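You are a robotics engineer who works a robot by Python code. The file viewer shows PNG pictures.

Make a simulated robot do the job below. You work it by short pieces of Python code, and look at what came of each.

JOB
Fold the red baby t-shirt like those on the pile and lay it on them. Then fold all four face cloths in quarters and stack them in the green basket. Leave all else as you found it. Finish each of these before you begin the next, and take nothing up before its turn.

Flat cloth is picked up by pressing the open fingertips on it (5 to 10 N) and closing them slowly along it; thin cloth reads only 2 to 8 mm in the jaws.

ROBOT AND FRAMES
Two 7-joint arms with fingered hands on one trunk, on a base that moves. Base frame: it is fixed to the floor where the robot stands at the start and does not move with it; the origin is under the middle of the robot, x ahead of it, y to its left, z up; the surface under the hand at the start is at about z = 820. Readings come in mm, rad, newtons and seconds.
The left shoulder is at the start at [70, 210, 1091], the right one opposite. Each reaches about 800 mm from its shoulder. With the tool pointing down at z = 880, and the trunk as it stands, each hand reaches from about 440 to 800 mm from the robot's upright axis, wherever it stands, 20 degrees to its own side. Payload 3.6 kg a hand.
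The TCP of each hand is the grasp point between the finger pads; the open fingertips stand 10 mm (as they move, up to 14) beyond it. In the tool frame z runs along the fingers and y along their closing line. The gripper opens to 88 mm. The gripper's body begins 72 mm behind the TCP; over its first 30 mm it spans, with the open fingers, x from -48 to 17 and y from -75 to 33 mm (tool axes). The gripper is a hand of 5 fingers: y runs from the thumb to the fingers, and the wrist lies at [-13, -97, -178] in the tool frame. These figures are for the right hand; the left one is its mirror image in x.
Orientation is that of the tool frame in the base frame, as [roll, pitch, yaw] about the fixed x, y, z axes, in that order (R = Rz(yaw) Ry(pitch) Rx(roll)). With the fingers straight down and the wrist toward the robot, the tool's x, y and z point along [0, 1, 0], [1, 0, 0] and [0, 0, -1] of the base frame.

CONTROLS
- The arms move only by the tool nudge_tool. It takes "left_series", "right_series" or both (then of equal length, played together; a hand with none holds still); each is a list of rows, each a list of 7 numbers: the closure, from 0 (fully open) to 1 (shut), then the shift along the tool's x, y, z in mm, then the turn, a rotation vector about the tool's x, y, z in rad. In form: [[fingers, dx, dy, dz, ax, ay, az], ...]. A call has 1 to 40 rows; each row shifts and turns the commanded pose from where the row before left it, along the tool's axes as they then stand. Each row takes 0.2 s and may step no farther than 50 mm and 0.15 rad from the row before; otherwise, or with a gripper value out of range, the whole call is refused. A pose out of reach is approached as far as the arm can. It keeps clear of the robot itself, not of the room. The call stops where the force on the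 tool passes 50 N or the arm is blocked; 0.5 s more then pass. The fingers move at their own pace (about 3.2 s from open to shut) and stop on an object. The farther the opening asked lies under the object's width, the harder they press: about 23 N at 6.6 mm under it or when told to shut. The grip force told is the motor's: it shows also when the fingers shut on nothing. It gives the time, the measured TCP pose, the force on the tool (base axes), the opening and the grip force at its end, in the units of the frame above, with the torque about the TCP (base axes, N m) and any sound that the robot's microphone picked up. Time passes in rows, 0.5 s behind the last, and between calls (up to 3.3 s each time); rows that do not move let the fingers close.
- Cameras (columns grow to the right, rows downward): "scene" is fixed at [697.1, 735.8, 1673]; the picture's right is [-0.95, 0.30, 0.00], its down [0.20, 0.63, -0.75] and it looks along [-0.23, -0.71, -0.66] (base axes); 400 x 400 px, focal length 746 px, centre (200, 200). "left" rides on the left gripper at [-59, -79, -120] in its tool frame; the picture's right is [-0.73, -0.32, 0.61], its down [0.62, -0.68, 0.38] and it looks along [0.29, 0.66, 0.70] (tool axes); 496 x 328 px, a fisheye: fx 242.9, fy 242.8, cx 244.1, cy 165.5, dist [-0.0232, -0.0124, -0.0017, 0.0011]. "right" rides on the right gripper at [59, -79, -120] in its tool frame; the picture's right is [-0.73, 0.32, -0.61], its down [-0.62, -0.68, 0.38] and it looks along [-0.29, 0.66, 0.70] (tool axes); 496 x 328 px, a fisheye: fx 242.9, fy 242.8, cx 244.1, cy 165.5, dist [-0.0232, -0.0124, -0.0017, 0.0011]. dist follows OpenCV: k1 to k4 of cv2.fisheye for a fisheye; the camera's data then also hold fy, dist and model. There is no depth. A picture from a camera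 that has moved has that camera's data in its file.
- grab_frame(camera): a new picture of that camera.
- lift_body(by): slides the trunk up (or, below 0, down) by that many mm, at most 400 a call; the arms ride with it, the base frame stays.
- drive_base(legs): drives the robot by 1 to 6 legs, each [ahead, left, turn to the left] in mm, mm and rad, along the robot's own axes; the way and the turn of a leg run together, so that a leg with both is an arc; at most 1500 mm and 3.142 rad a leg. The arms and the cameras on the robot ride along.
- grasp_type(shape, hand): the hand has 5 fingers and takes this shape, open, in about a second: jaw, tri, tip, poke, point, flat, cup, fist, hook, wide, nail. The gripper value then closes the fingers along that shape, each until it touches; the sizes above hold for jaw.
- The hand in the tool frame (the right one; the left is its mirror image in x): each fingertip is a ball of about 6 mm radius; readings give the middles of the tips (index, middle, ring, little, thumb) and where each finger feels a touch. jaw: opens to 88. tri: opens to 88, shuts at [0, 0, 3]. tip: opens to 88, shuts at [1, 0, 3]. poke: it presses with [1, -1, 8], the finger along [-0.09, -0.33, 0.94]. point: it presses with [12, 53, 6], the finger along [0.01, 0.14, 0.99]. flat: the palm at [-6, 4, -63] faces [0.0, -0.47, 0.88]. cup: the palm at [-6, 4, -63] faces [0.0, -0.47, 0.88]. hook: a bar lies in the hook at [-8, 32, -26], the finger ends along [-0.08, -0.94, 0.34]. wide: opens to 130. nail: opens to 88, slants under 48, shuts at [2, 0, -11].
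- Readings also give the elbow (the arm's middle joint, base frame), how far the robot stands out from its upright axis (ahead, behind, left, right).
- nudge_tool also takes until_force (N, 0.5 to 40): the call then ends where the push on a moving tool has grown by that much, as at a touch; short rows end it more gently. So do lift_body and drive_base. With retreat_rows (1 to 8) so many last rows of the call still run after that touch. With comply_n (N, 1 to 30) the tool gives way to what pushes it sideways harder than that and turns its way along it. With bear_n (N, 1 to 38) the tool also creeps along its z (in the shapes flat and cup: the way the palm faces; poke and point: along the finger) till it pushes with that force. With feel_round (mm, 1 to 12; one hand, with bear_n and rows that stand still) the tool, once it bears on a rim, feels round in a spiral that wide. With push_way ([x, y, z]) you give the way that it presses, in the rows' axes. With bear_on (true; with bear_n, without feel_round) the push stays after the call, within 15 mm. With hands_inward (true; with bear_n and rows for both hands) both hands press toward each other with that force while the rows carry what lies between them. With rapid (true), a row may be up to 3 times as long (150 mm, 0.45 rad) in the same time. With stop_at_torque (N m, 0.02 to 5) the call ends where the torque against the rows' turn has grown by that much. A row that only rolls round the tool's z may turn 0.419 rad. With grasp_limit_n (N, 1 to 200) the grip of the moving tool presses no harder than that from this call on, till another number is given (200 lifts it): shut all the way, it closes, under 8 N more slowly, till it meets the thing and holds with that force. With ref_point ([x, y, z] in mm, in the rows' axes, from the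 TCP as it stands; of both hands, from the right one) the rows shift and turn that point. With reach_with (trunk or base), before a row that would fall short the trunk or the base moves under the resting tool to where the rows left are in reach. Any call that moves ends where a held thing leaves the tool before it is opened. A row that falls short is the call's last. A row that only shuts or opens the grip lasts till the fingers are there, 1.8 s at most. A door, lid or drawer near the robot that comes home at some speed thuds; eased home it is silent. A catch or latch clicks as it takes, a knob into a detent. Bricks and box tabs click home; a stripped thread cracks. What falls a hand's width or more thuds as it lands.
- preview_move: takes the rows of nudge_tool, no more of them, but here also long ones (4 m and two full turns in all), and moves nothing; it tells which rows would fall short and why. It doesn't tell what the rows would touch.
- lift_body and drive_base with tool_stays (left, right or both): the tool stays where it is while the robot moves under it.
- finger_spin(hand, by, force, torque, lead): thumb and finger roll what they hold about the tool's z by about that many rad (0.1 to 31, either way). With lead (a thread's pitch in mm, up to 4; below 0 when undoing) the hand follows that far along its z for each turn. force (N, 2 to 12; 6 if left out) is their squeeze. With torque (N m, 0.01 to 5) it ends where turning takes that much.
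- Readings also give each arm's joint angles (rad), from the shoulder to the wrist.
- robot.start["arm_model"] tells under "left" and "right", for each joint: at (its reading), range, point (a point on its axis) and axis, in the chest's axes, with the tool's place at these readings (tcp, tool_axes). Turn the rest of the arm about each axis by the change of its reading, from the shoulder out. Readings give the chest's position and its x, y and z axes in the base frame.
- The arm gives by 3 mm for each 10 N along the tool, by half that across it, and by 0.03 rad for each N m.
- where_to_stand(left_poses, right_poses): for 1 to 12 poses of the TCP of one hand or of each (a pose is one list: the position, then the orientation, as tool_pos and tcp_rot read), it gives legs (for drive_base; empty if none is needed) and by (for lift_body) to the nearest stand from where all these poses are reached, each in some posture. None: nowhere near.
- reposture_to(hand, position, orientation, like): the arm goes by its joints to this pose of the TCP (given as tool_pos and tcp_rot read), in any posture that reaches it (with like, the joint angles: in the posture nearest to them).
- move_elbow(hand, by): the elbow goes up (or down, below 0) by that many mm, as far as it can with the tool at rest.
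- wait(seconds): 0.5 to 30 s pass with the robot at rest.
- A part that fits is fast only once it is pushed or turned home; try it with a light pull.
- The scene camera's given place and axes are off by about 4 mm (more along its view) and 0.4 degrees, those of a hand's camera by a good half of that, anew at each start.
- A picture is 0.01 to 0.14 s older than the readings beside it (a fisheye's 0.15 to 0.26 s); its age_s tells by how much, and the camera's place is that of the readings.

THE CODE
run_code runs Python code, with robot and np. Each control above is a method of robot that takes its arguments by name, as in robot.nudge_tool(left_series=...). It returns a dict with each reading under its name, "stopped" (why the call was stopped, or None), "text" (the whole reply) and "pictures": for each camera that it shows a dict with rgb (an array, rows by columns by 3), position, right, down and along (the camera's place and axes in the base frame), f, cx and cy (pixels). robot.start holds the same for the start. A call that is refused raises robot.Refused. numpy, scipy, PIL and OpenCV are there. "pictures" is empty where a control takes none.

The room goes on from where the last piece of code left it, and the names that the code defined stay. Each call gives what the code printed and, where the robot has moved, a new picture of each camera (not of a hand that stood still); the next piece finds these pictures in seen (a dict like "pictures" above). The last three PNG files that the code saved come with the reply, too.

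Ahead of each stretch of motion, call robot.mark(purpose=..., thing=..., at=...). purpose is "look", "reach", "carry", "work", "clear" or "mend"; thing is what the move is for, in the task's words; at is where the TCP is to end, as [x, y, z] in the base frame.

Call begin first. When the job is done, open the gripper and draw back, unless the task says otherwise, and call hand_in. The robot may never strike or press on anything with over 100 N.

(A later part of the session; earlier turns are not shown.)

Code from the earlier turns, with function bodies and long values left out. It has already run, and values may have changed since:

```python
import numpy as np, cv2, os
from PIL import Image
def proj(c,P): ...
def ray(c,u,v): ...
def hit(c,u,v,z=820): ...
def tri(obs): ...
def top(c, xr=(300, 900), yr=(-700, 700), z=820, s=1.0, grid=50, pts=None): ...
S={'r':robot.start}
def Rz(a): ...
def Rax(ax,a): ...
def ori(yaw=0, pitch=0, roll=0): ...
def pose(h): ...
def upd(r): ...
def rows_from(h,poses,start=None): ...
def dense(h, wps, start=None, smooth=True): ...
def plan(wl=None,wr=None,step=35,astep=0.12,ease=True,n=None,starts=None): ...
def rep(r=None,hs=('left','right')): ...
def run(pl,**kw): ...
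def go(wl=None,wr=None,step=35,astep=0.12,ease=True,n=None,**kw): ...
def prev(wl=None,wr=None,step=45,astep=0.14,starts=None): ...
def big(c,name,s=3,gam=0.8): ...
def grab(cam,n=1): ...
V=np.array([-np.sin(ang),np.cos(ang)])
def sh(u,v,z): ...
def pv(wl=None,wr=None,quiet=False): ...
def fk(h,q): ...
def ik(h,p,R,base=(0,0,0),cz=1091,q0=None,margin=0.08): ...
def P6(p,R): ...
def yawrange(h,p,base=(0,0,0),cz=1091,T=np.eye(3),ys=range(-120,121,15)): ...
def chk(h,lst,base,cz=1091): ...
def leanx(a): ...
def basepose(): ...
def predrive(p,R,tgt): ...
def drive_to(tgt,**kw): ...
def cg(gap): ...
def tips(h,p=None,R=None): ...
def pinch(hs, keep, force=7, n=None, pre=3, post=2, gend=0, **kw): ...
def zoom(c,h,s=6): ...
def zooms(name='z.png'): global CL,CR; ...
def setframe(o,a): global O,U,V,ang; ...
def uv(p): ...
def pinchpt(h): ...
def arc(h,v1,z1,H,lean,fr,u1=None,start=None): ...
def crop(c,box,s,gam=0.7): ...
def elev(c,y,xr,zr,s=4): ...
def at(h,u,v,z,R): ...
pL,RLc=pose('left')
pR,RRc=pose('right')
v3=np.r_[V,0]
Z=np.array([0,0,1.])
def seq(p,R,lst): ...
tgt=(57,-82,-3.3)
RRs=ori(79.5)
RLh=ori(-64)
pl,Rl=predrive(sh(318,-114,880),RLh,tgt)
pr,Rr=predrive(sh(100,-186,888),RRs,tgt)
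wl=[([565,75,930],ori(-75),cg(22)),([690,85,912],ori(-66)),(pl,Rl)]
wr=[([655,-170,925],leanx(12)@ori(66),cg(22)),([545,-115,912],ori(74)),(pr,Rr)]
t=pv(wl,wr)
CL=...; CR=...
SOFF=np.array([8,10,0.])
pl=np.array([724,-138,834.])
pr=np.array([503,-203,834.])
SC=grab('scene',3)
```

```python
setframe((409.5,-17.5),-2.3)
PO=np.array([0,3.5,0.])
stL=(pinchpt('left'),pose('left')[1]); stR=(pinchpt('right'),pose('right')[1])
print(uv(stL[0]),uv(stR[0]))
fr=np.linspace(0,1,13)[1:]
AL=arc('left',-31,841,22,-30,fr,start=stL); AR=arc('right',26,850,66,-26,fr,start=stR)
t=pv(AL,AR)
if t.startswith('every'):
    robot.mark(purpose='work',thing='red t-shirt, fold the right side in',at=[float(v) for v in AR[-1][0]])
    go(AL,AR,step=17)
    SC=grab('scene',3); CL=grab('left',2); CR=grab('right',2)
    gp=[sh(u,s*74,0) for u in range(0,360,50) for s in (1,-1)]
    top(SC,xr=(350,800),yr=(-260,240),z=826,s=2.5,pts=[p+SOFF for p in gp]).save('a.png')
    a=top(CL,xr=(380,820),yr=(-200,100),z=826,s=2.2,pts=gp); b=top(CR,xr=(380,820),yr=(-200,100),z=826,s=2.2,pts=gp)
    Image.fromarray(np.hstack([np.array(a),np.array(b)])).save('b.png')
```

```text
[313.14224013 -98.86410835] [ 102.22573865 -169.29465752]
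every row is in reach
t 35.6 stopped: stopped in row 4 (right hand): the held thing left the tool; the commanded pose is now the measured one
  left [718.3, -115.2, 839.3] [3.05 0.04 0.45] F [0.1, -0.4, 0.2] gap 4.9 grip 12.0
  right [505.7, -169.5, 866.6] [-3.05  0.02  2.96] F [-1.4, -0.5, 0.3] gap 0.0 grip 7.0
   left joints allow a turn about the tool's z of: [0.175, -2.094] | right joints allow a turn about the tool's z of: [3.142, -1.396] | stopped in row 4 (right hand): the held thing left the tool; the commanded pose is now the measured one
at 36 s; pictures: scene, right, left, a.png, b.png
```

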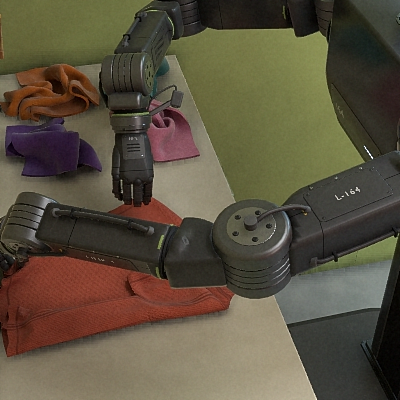

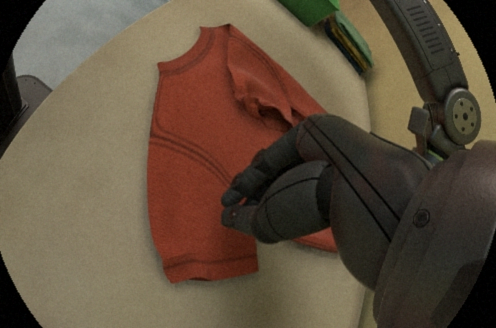

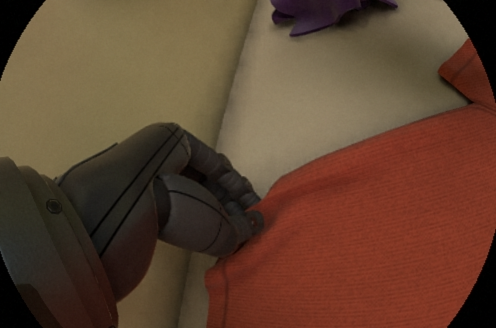

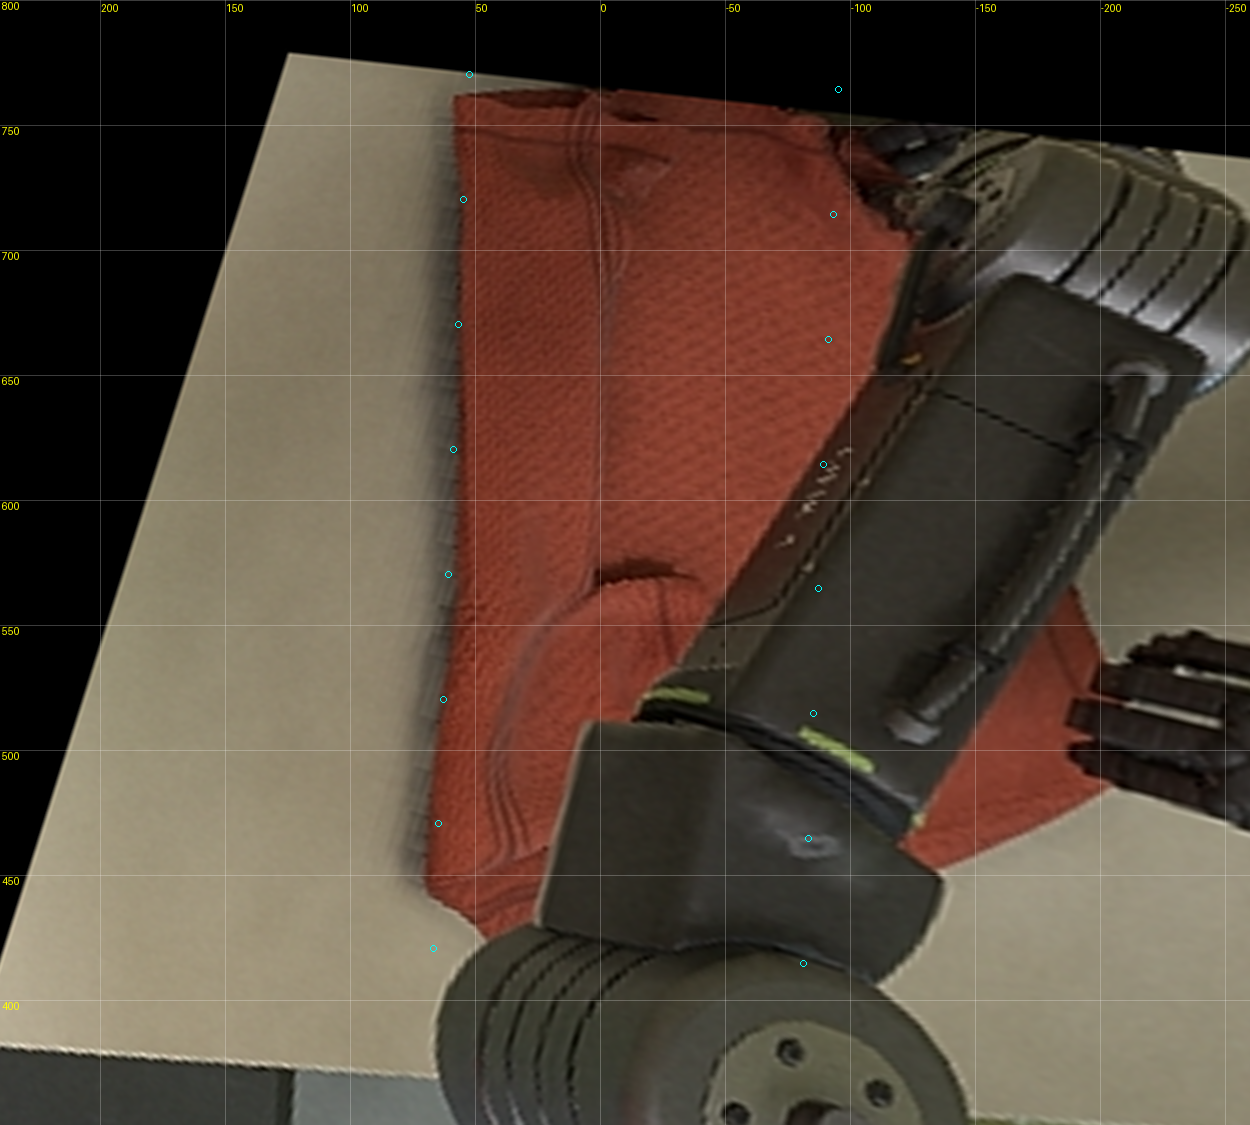

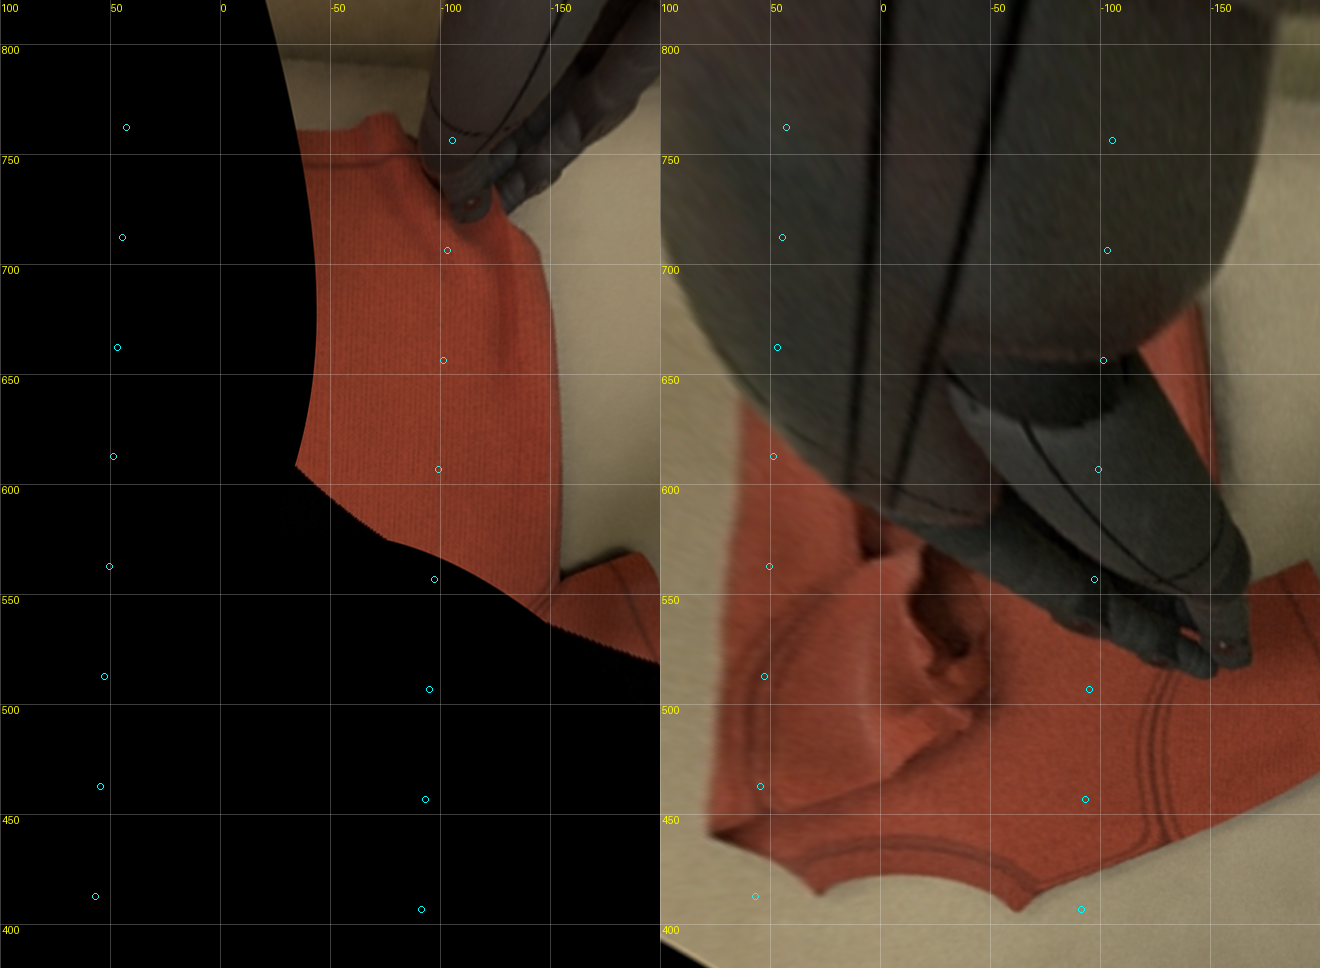

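```python
top(CR,xr=(400,620),yr=(-280,-40),z=824,s=4,pts=tips('right')).save('a.png')
print(S['r']['right_fingertips'])
```

```text
[[5.3, 4.7, 4.0], [-8.3, 4.5, 3.1], [-23.3, 0.9, 0.2], [-34.9, 3.2, -10.4], [0.0, -5.2, 2.1]]
at 36 s; pictures: a.png
```

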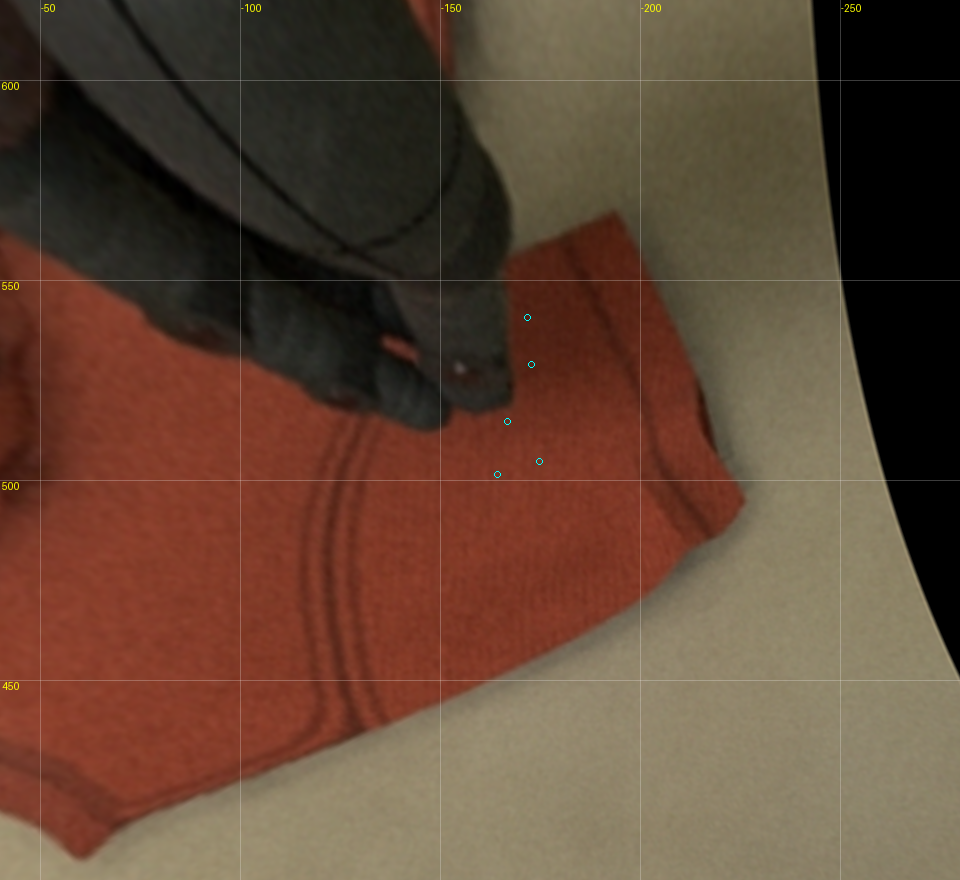

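```python
robot.mark(purpose='mend',thing='red t-shirt, right sleeve',at=[509,-199,831])
pr=np.array([509,-199,834.])
p0=pose('right')[0]
run({'right':[(p0*.75+pr*.25+[0,0,5],leanx(-4)@RRs,cg(32)),(p0*.5+pr*.5+[0,0,8],leanx(-2)@RRs,cg(32)),(p0*.25+pr*.75+[0,0,10],RRs,cg(32)),(pr+[0,0,12],RRs,cg(32)),(pr+[0,0,6],RRs,cg(32)),(pr,RRs,cg(32))]})
r=pinch(('right',),{'right':0.8},force=8,grasp_limit_n=18)
zooms()
```

```text
t 37.6 stopped: None
  right [509.0, -199.8, 834.0] [3.14 0.   2.96] F [-0.5, -0.4, 0.3] gap 32.1 grip 0.0
   right joints allow a turn about the tool's z of: [3.316, -1.571]
t 40.5 stopped: None
  right [511.4, -189.0, 830.5] [3.14 0.01 2.95] F [1.1, -1.6, 9.1] gap 6.8 grip 17.9
   left_mean force: [-0.06, -0.53, 0.16] | right_mean force: [-0.34, -2.26, 9.2] | right joints allow a turn about the tool's z of: [3.316, -1.571]
right [[5.4, 8.3, 2.8], [-9.0, 8.5, 2.9], [-23.2, 3.8, 0.7], [-35.3, 5.6, -10.5], [0.4, -1.3, -0.9]]
at 41 s; pictures: scene, right, z.png
```

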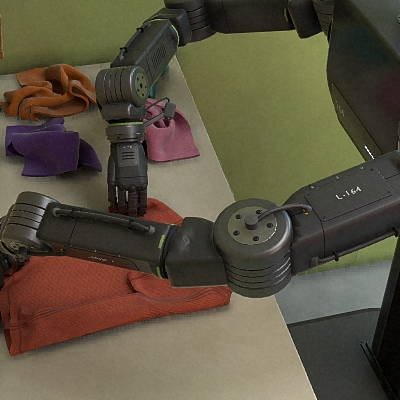

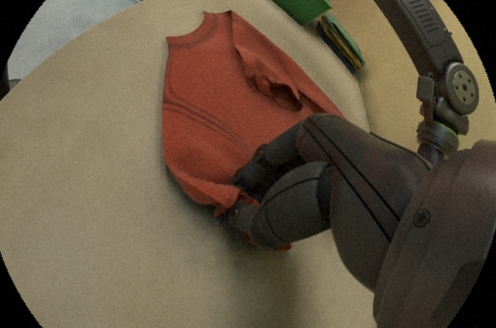

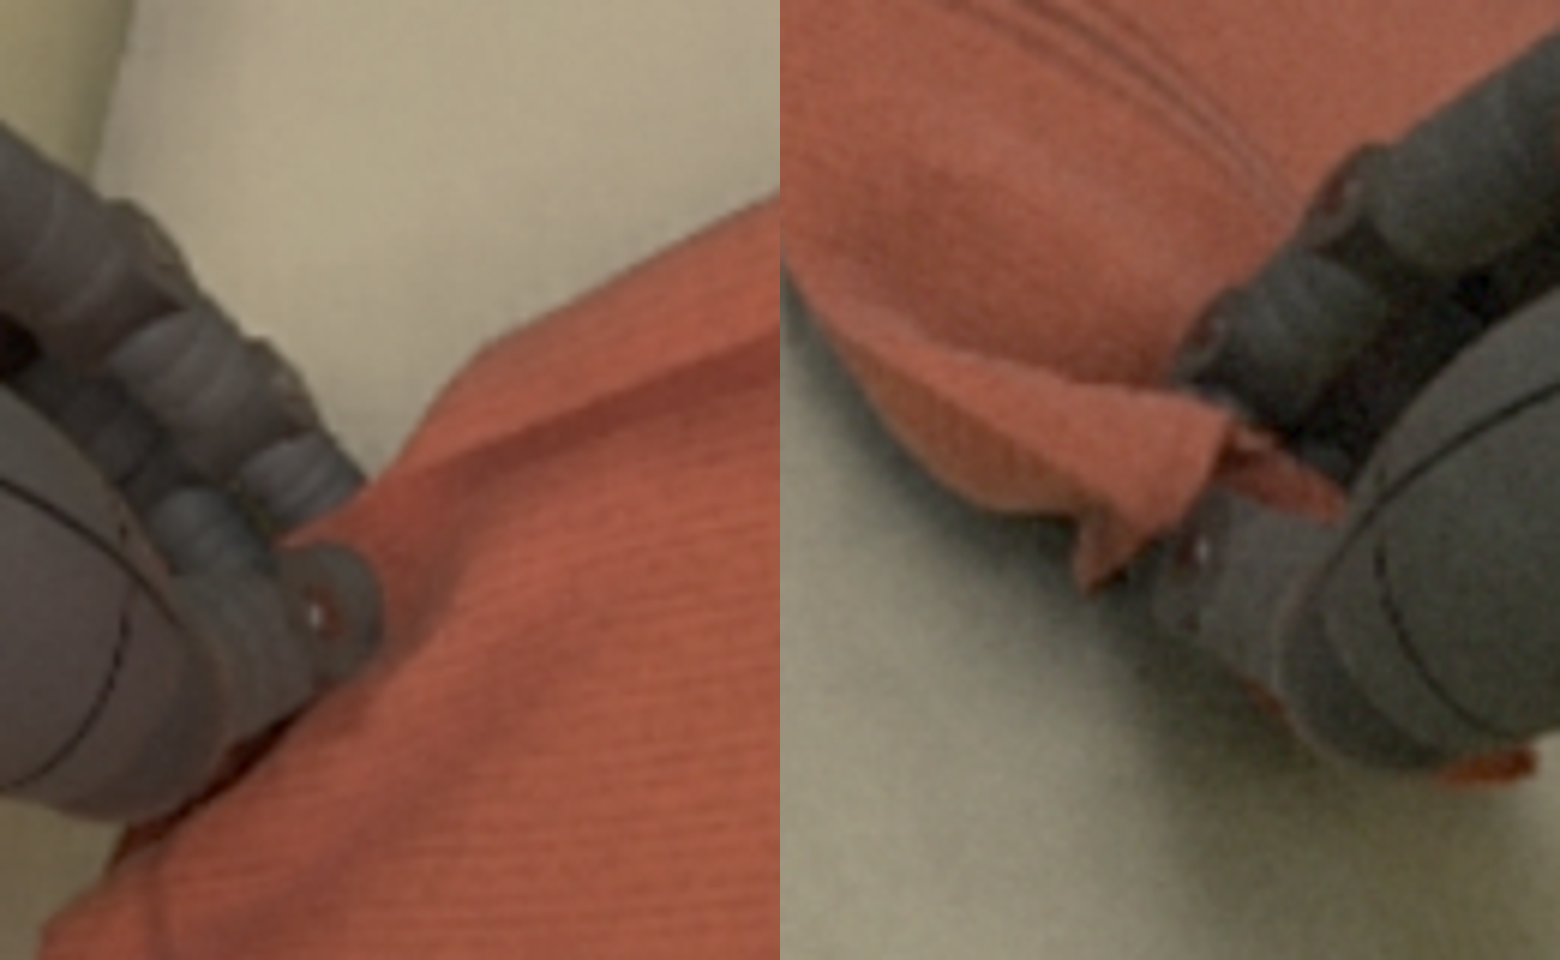

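```python
SC=grab('scene',3)
gp=[sh(u,s*74,0) for u in range(0,360,50) for s in (1,-1)]+[sh(0,45.5,0),sh(0,-45.5,0)]
a=top(SC,xr=(380,820),yr=(-200,100),z=824,s=2.2,pts=[p+SOFF for p in gp]); b=top(CR,xr=(380,820),yr=(-200,100),z=823,s=2.2,pts=gp)
Image.fromarray(np.hstack([np.array(a),np.array(b)])).save('b.png')
```

```text
at 43 s; pictures: b.png
```

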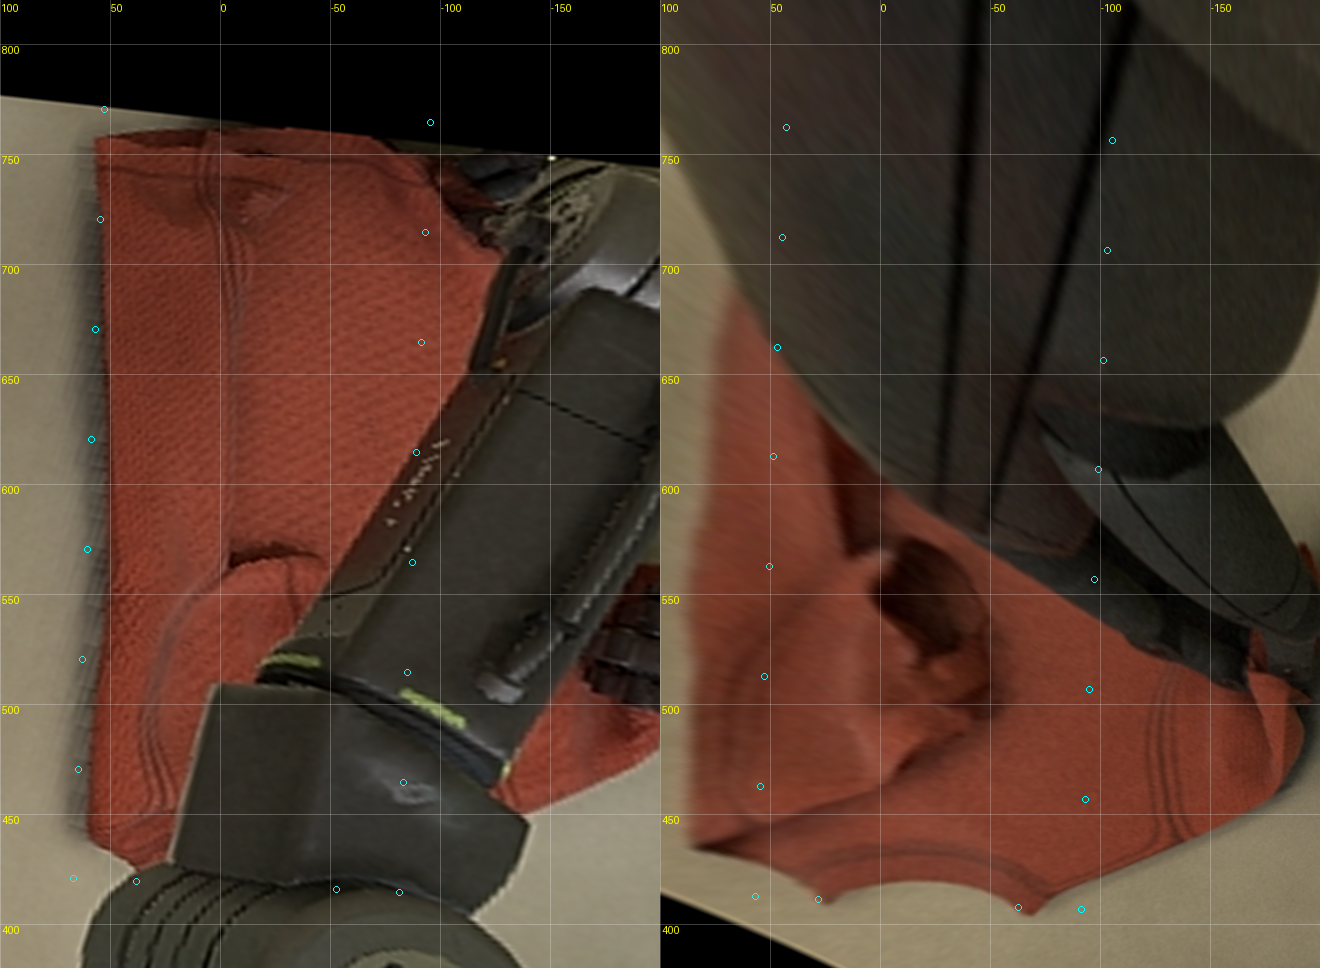

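```python
setframe((406.5,-22),-1.3)
stL=(pinchpt('left'),RLh); stR=(pinchpt('right'),RRs)
print(uv(stL[0]),uv(stR[0]))
AR=arc('right',18,851,62,-26,fr,start=stR)
p0=stL[0]; u0,v0=uv(p0); AL=[]
for f in fr:
    w=np.clip((f-0.2)/0.8,0,1); w=0.6*(1-np.cos(np.pi*w))/2+0.4*w
    R=leanx(-6-24*f)@RLh
    AL.append((sh(u0,v0+(-31-v0)*w,p0[2]+(842-p0[2])*f+17*np.sin(np.pi*f))-R@PO,R,None))
t=pv(AL,AR)
if t.startswith('every'):
    robot.mark(purpose='work',thing='red t-shirt, fold the right side in',at=[float(v) for v in AR[-1][0]])
    go(AL,AR,step=16)
    SC=grab('scene',3); CL=grab('left',2); CR=grab('right',2)
    gp=[sh(u,s*74,0) for u in range(0,360,50) for s in (1,-1)]
    top(SC,xr=(350,800),yr=(-260,240),z=826,s=2.5,pts=[p+SOFF for p in gp]).save('a.png')
    a=top(CL,xr=(380,820),yr=(-200,100),z=826,s=2.2,pts=gp); b=top(CR,xr=(380,820),yr=(-200,100),z=826,s=2.2,pts=gp)
    Image.fromarray(np.hstack([np.array(a),np.array(b)])).save('b.png')
```

```text
[314.93456782 -89.51279847] [ 109.23964204 -161.12520232]
every row is in reach
t 47.8 stopped: None
  left [719.8, -57.4, 840.0] [2.67 0.23 0.4 ] F [0.7, -0.5, 1.3] gap 4.9 grip 11.8
  right [514.6, -9.6, 847.8] [-2.69  0.06  2.98] F [-2.1, 0.2, 2.3] gap 5.3 grip 18.4
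   left joints allow a turn about the tool's z of: [0.175, -0.524] | right joints allow a turn about the tool's z of: [1.396, -0.698]
at 48 s; pictures: scene, right, left, a.png, b.png
```

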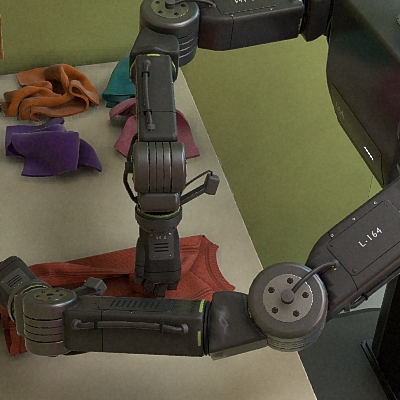

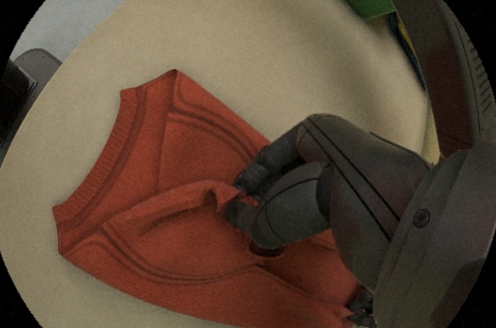

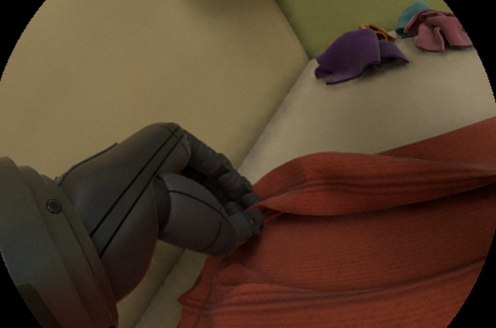

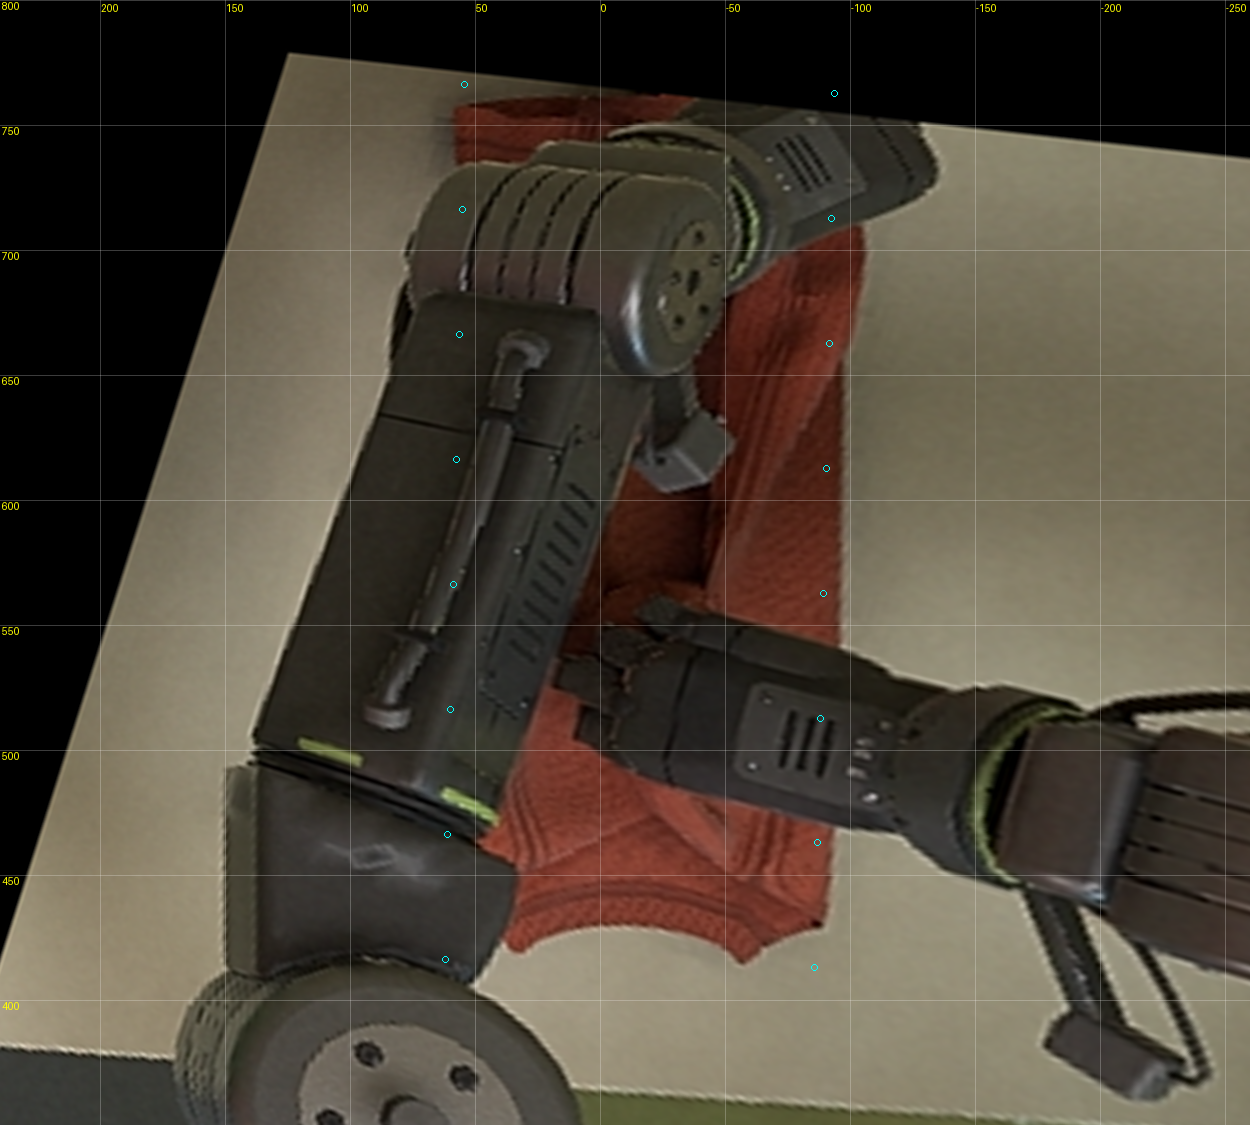

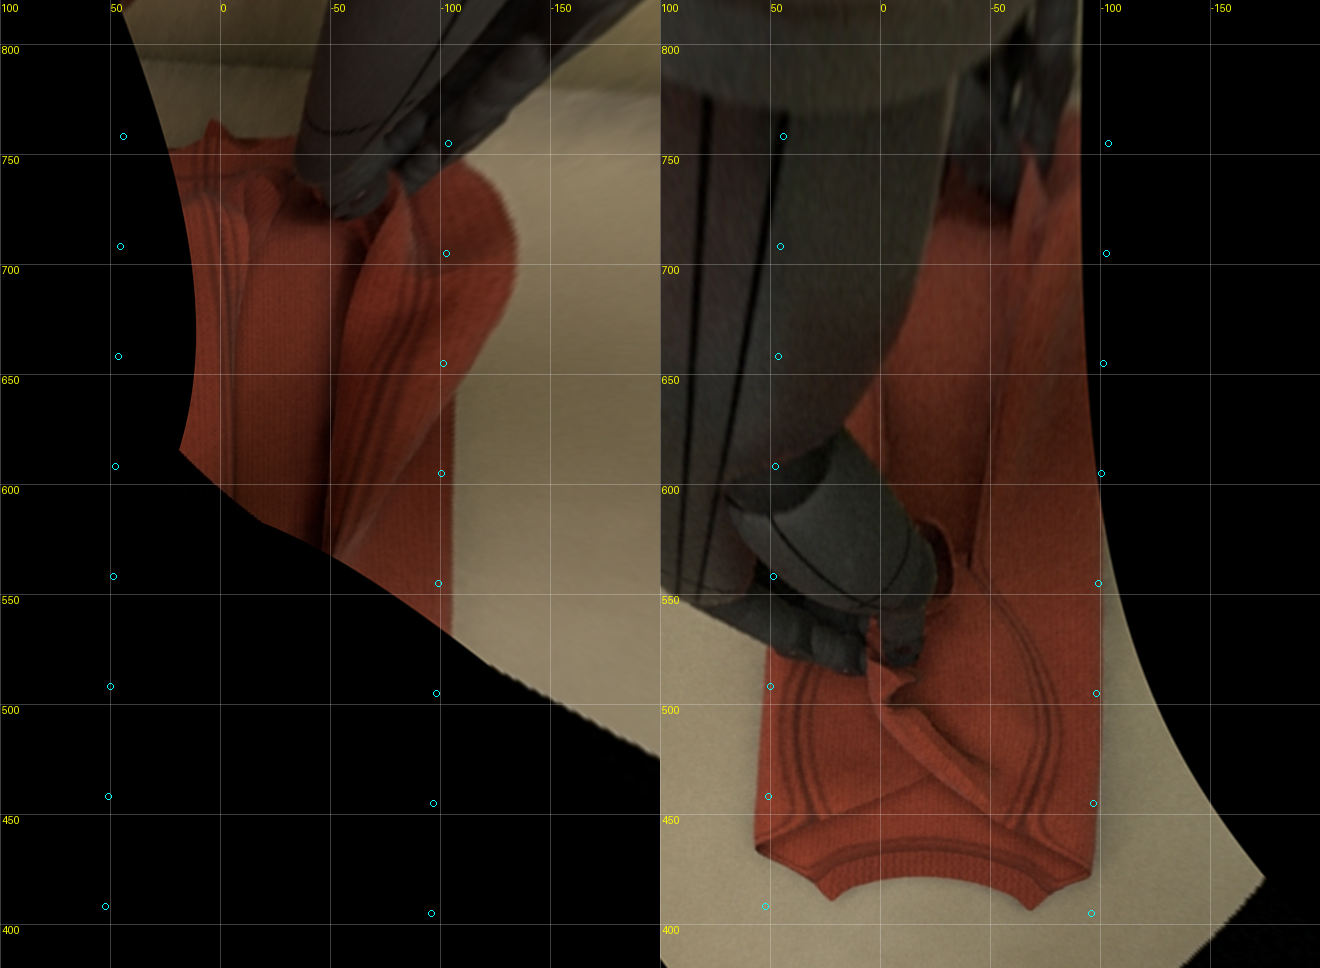

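```python
pL,RLc=pose('left'); pR,RRc=pose('right'); v3=np.r_[V,0]
pl={'left':seq(pL,RLc,[(5*v3,1),(10*v3,1),(12*v3+1*Z,cg(10)),(14*v3+3*Z,cg(16)),(16*v3+5*Z,cg(22)),(18*v3+7*Z,cg(26)),(22*v3+11*Z,cg(26)),(28*v3+20*Z,cg(26)),(40*v3+40*Z,cg(26)),(60*v3+62*Z,cg(26)),(80*v3+75*Z,cg(26))]),
    'right':seq(pR,RRc,[(2*v3+Z,1),(4*v3+2*Z,1),(5*v3+2*Z,cg(10)),(7*v3+2*Z,cg(16)),(11*v3+3*Z,cg(22)),(16*v3+4*Z,cg(26)),(22*v3+6*Z,cg(26)),(28*v3+14*Z,cg(26)),(30*v3+35*Z,cg(26)),(24*v3+60*Z,cg(26)),(10*v3+75*Z,cg(26))])}
robot.mark(purpose='clear',thing='red t-shirt, right side',at=[float(v) for v in pl['right'][-1][0]])
run(pl)
SC=grab('scene',3); CL=grab('left',2); CR=grab('right',2)
a=top(CL,xr=(380,820),yr=(-200,100),z=828,s=2.2,pts=gp); b=top(CR,xr=(380,820),yr=(-200,100),z=828,s=2.2,pts=gp)
Image.fromarray(np.hstack([np.array(a),np.array(b)])).save('a.png')
crop(CR,(0,20,396,328),3.5,0.6).save('b.png'); crop(CL,(150,20,496,328),3.5).save('c.png')
```

```text
t 50.8 stopped: None
  left [721.2, 23.0, 914.6] [2.67 0.23 0.4 ] F [1.0, -0.1, 1.1] gap 26.2 grip 0.0
  right [515.3, 0.4, 923.2] [-2.69  0.06  2.98] F [-2.2, 0.3, 1.5] gap 25.7 grip 0.0
   left joints allow a turn about the tool's z of: [0.349, -2.618] | right joints allow a turn about the tool's z of: [1.396, -0.698]
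at 51 s; pictures: scene, right, left, a.png, b.png, c.png
```

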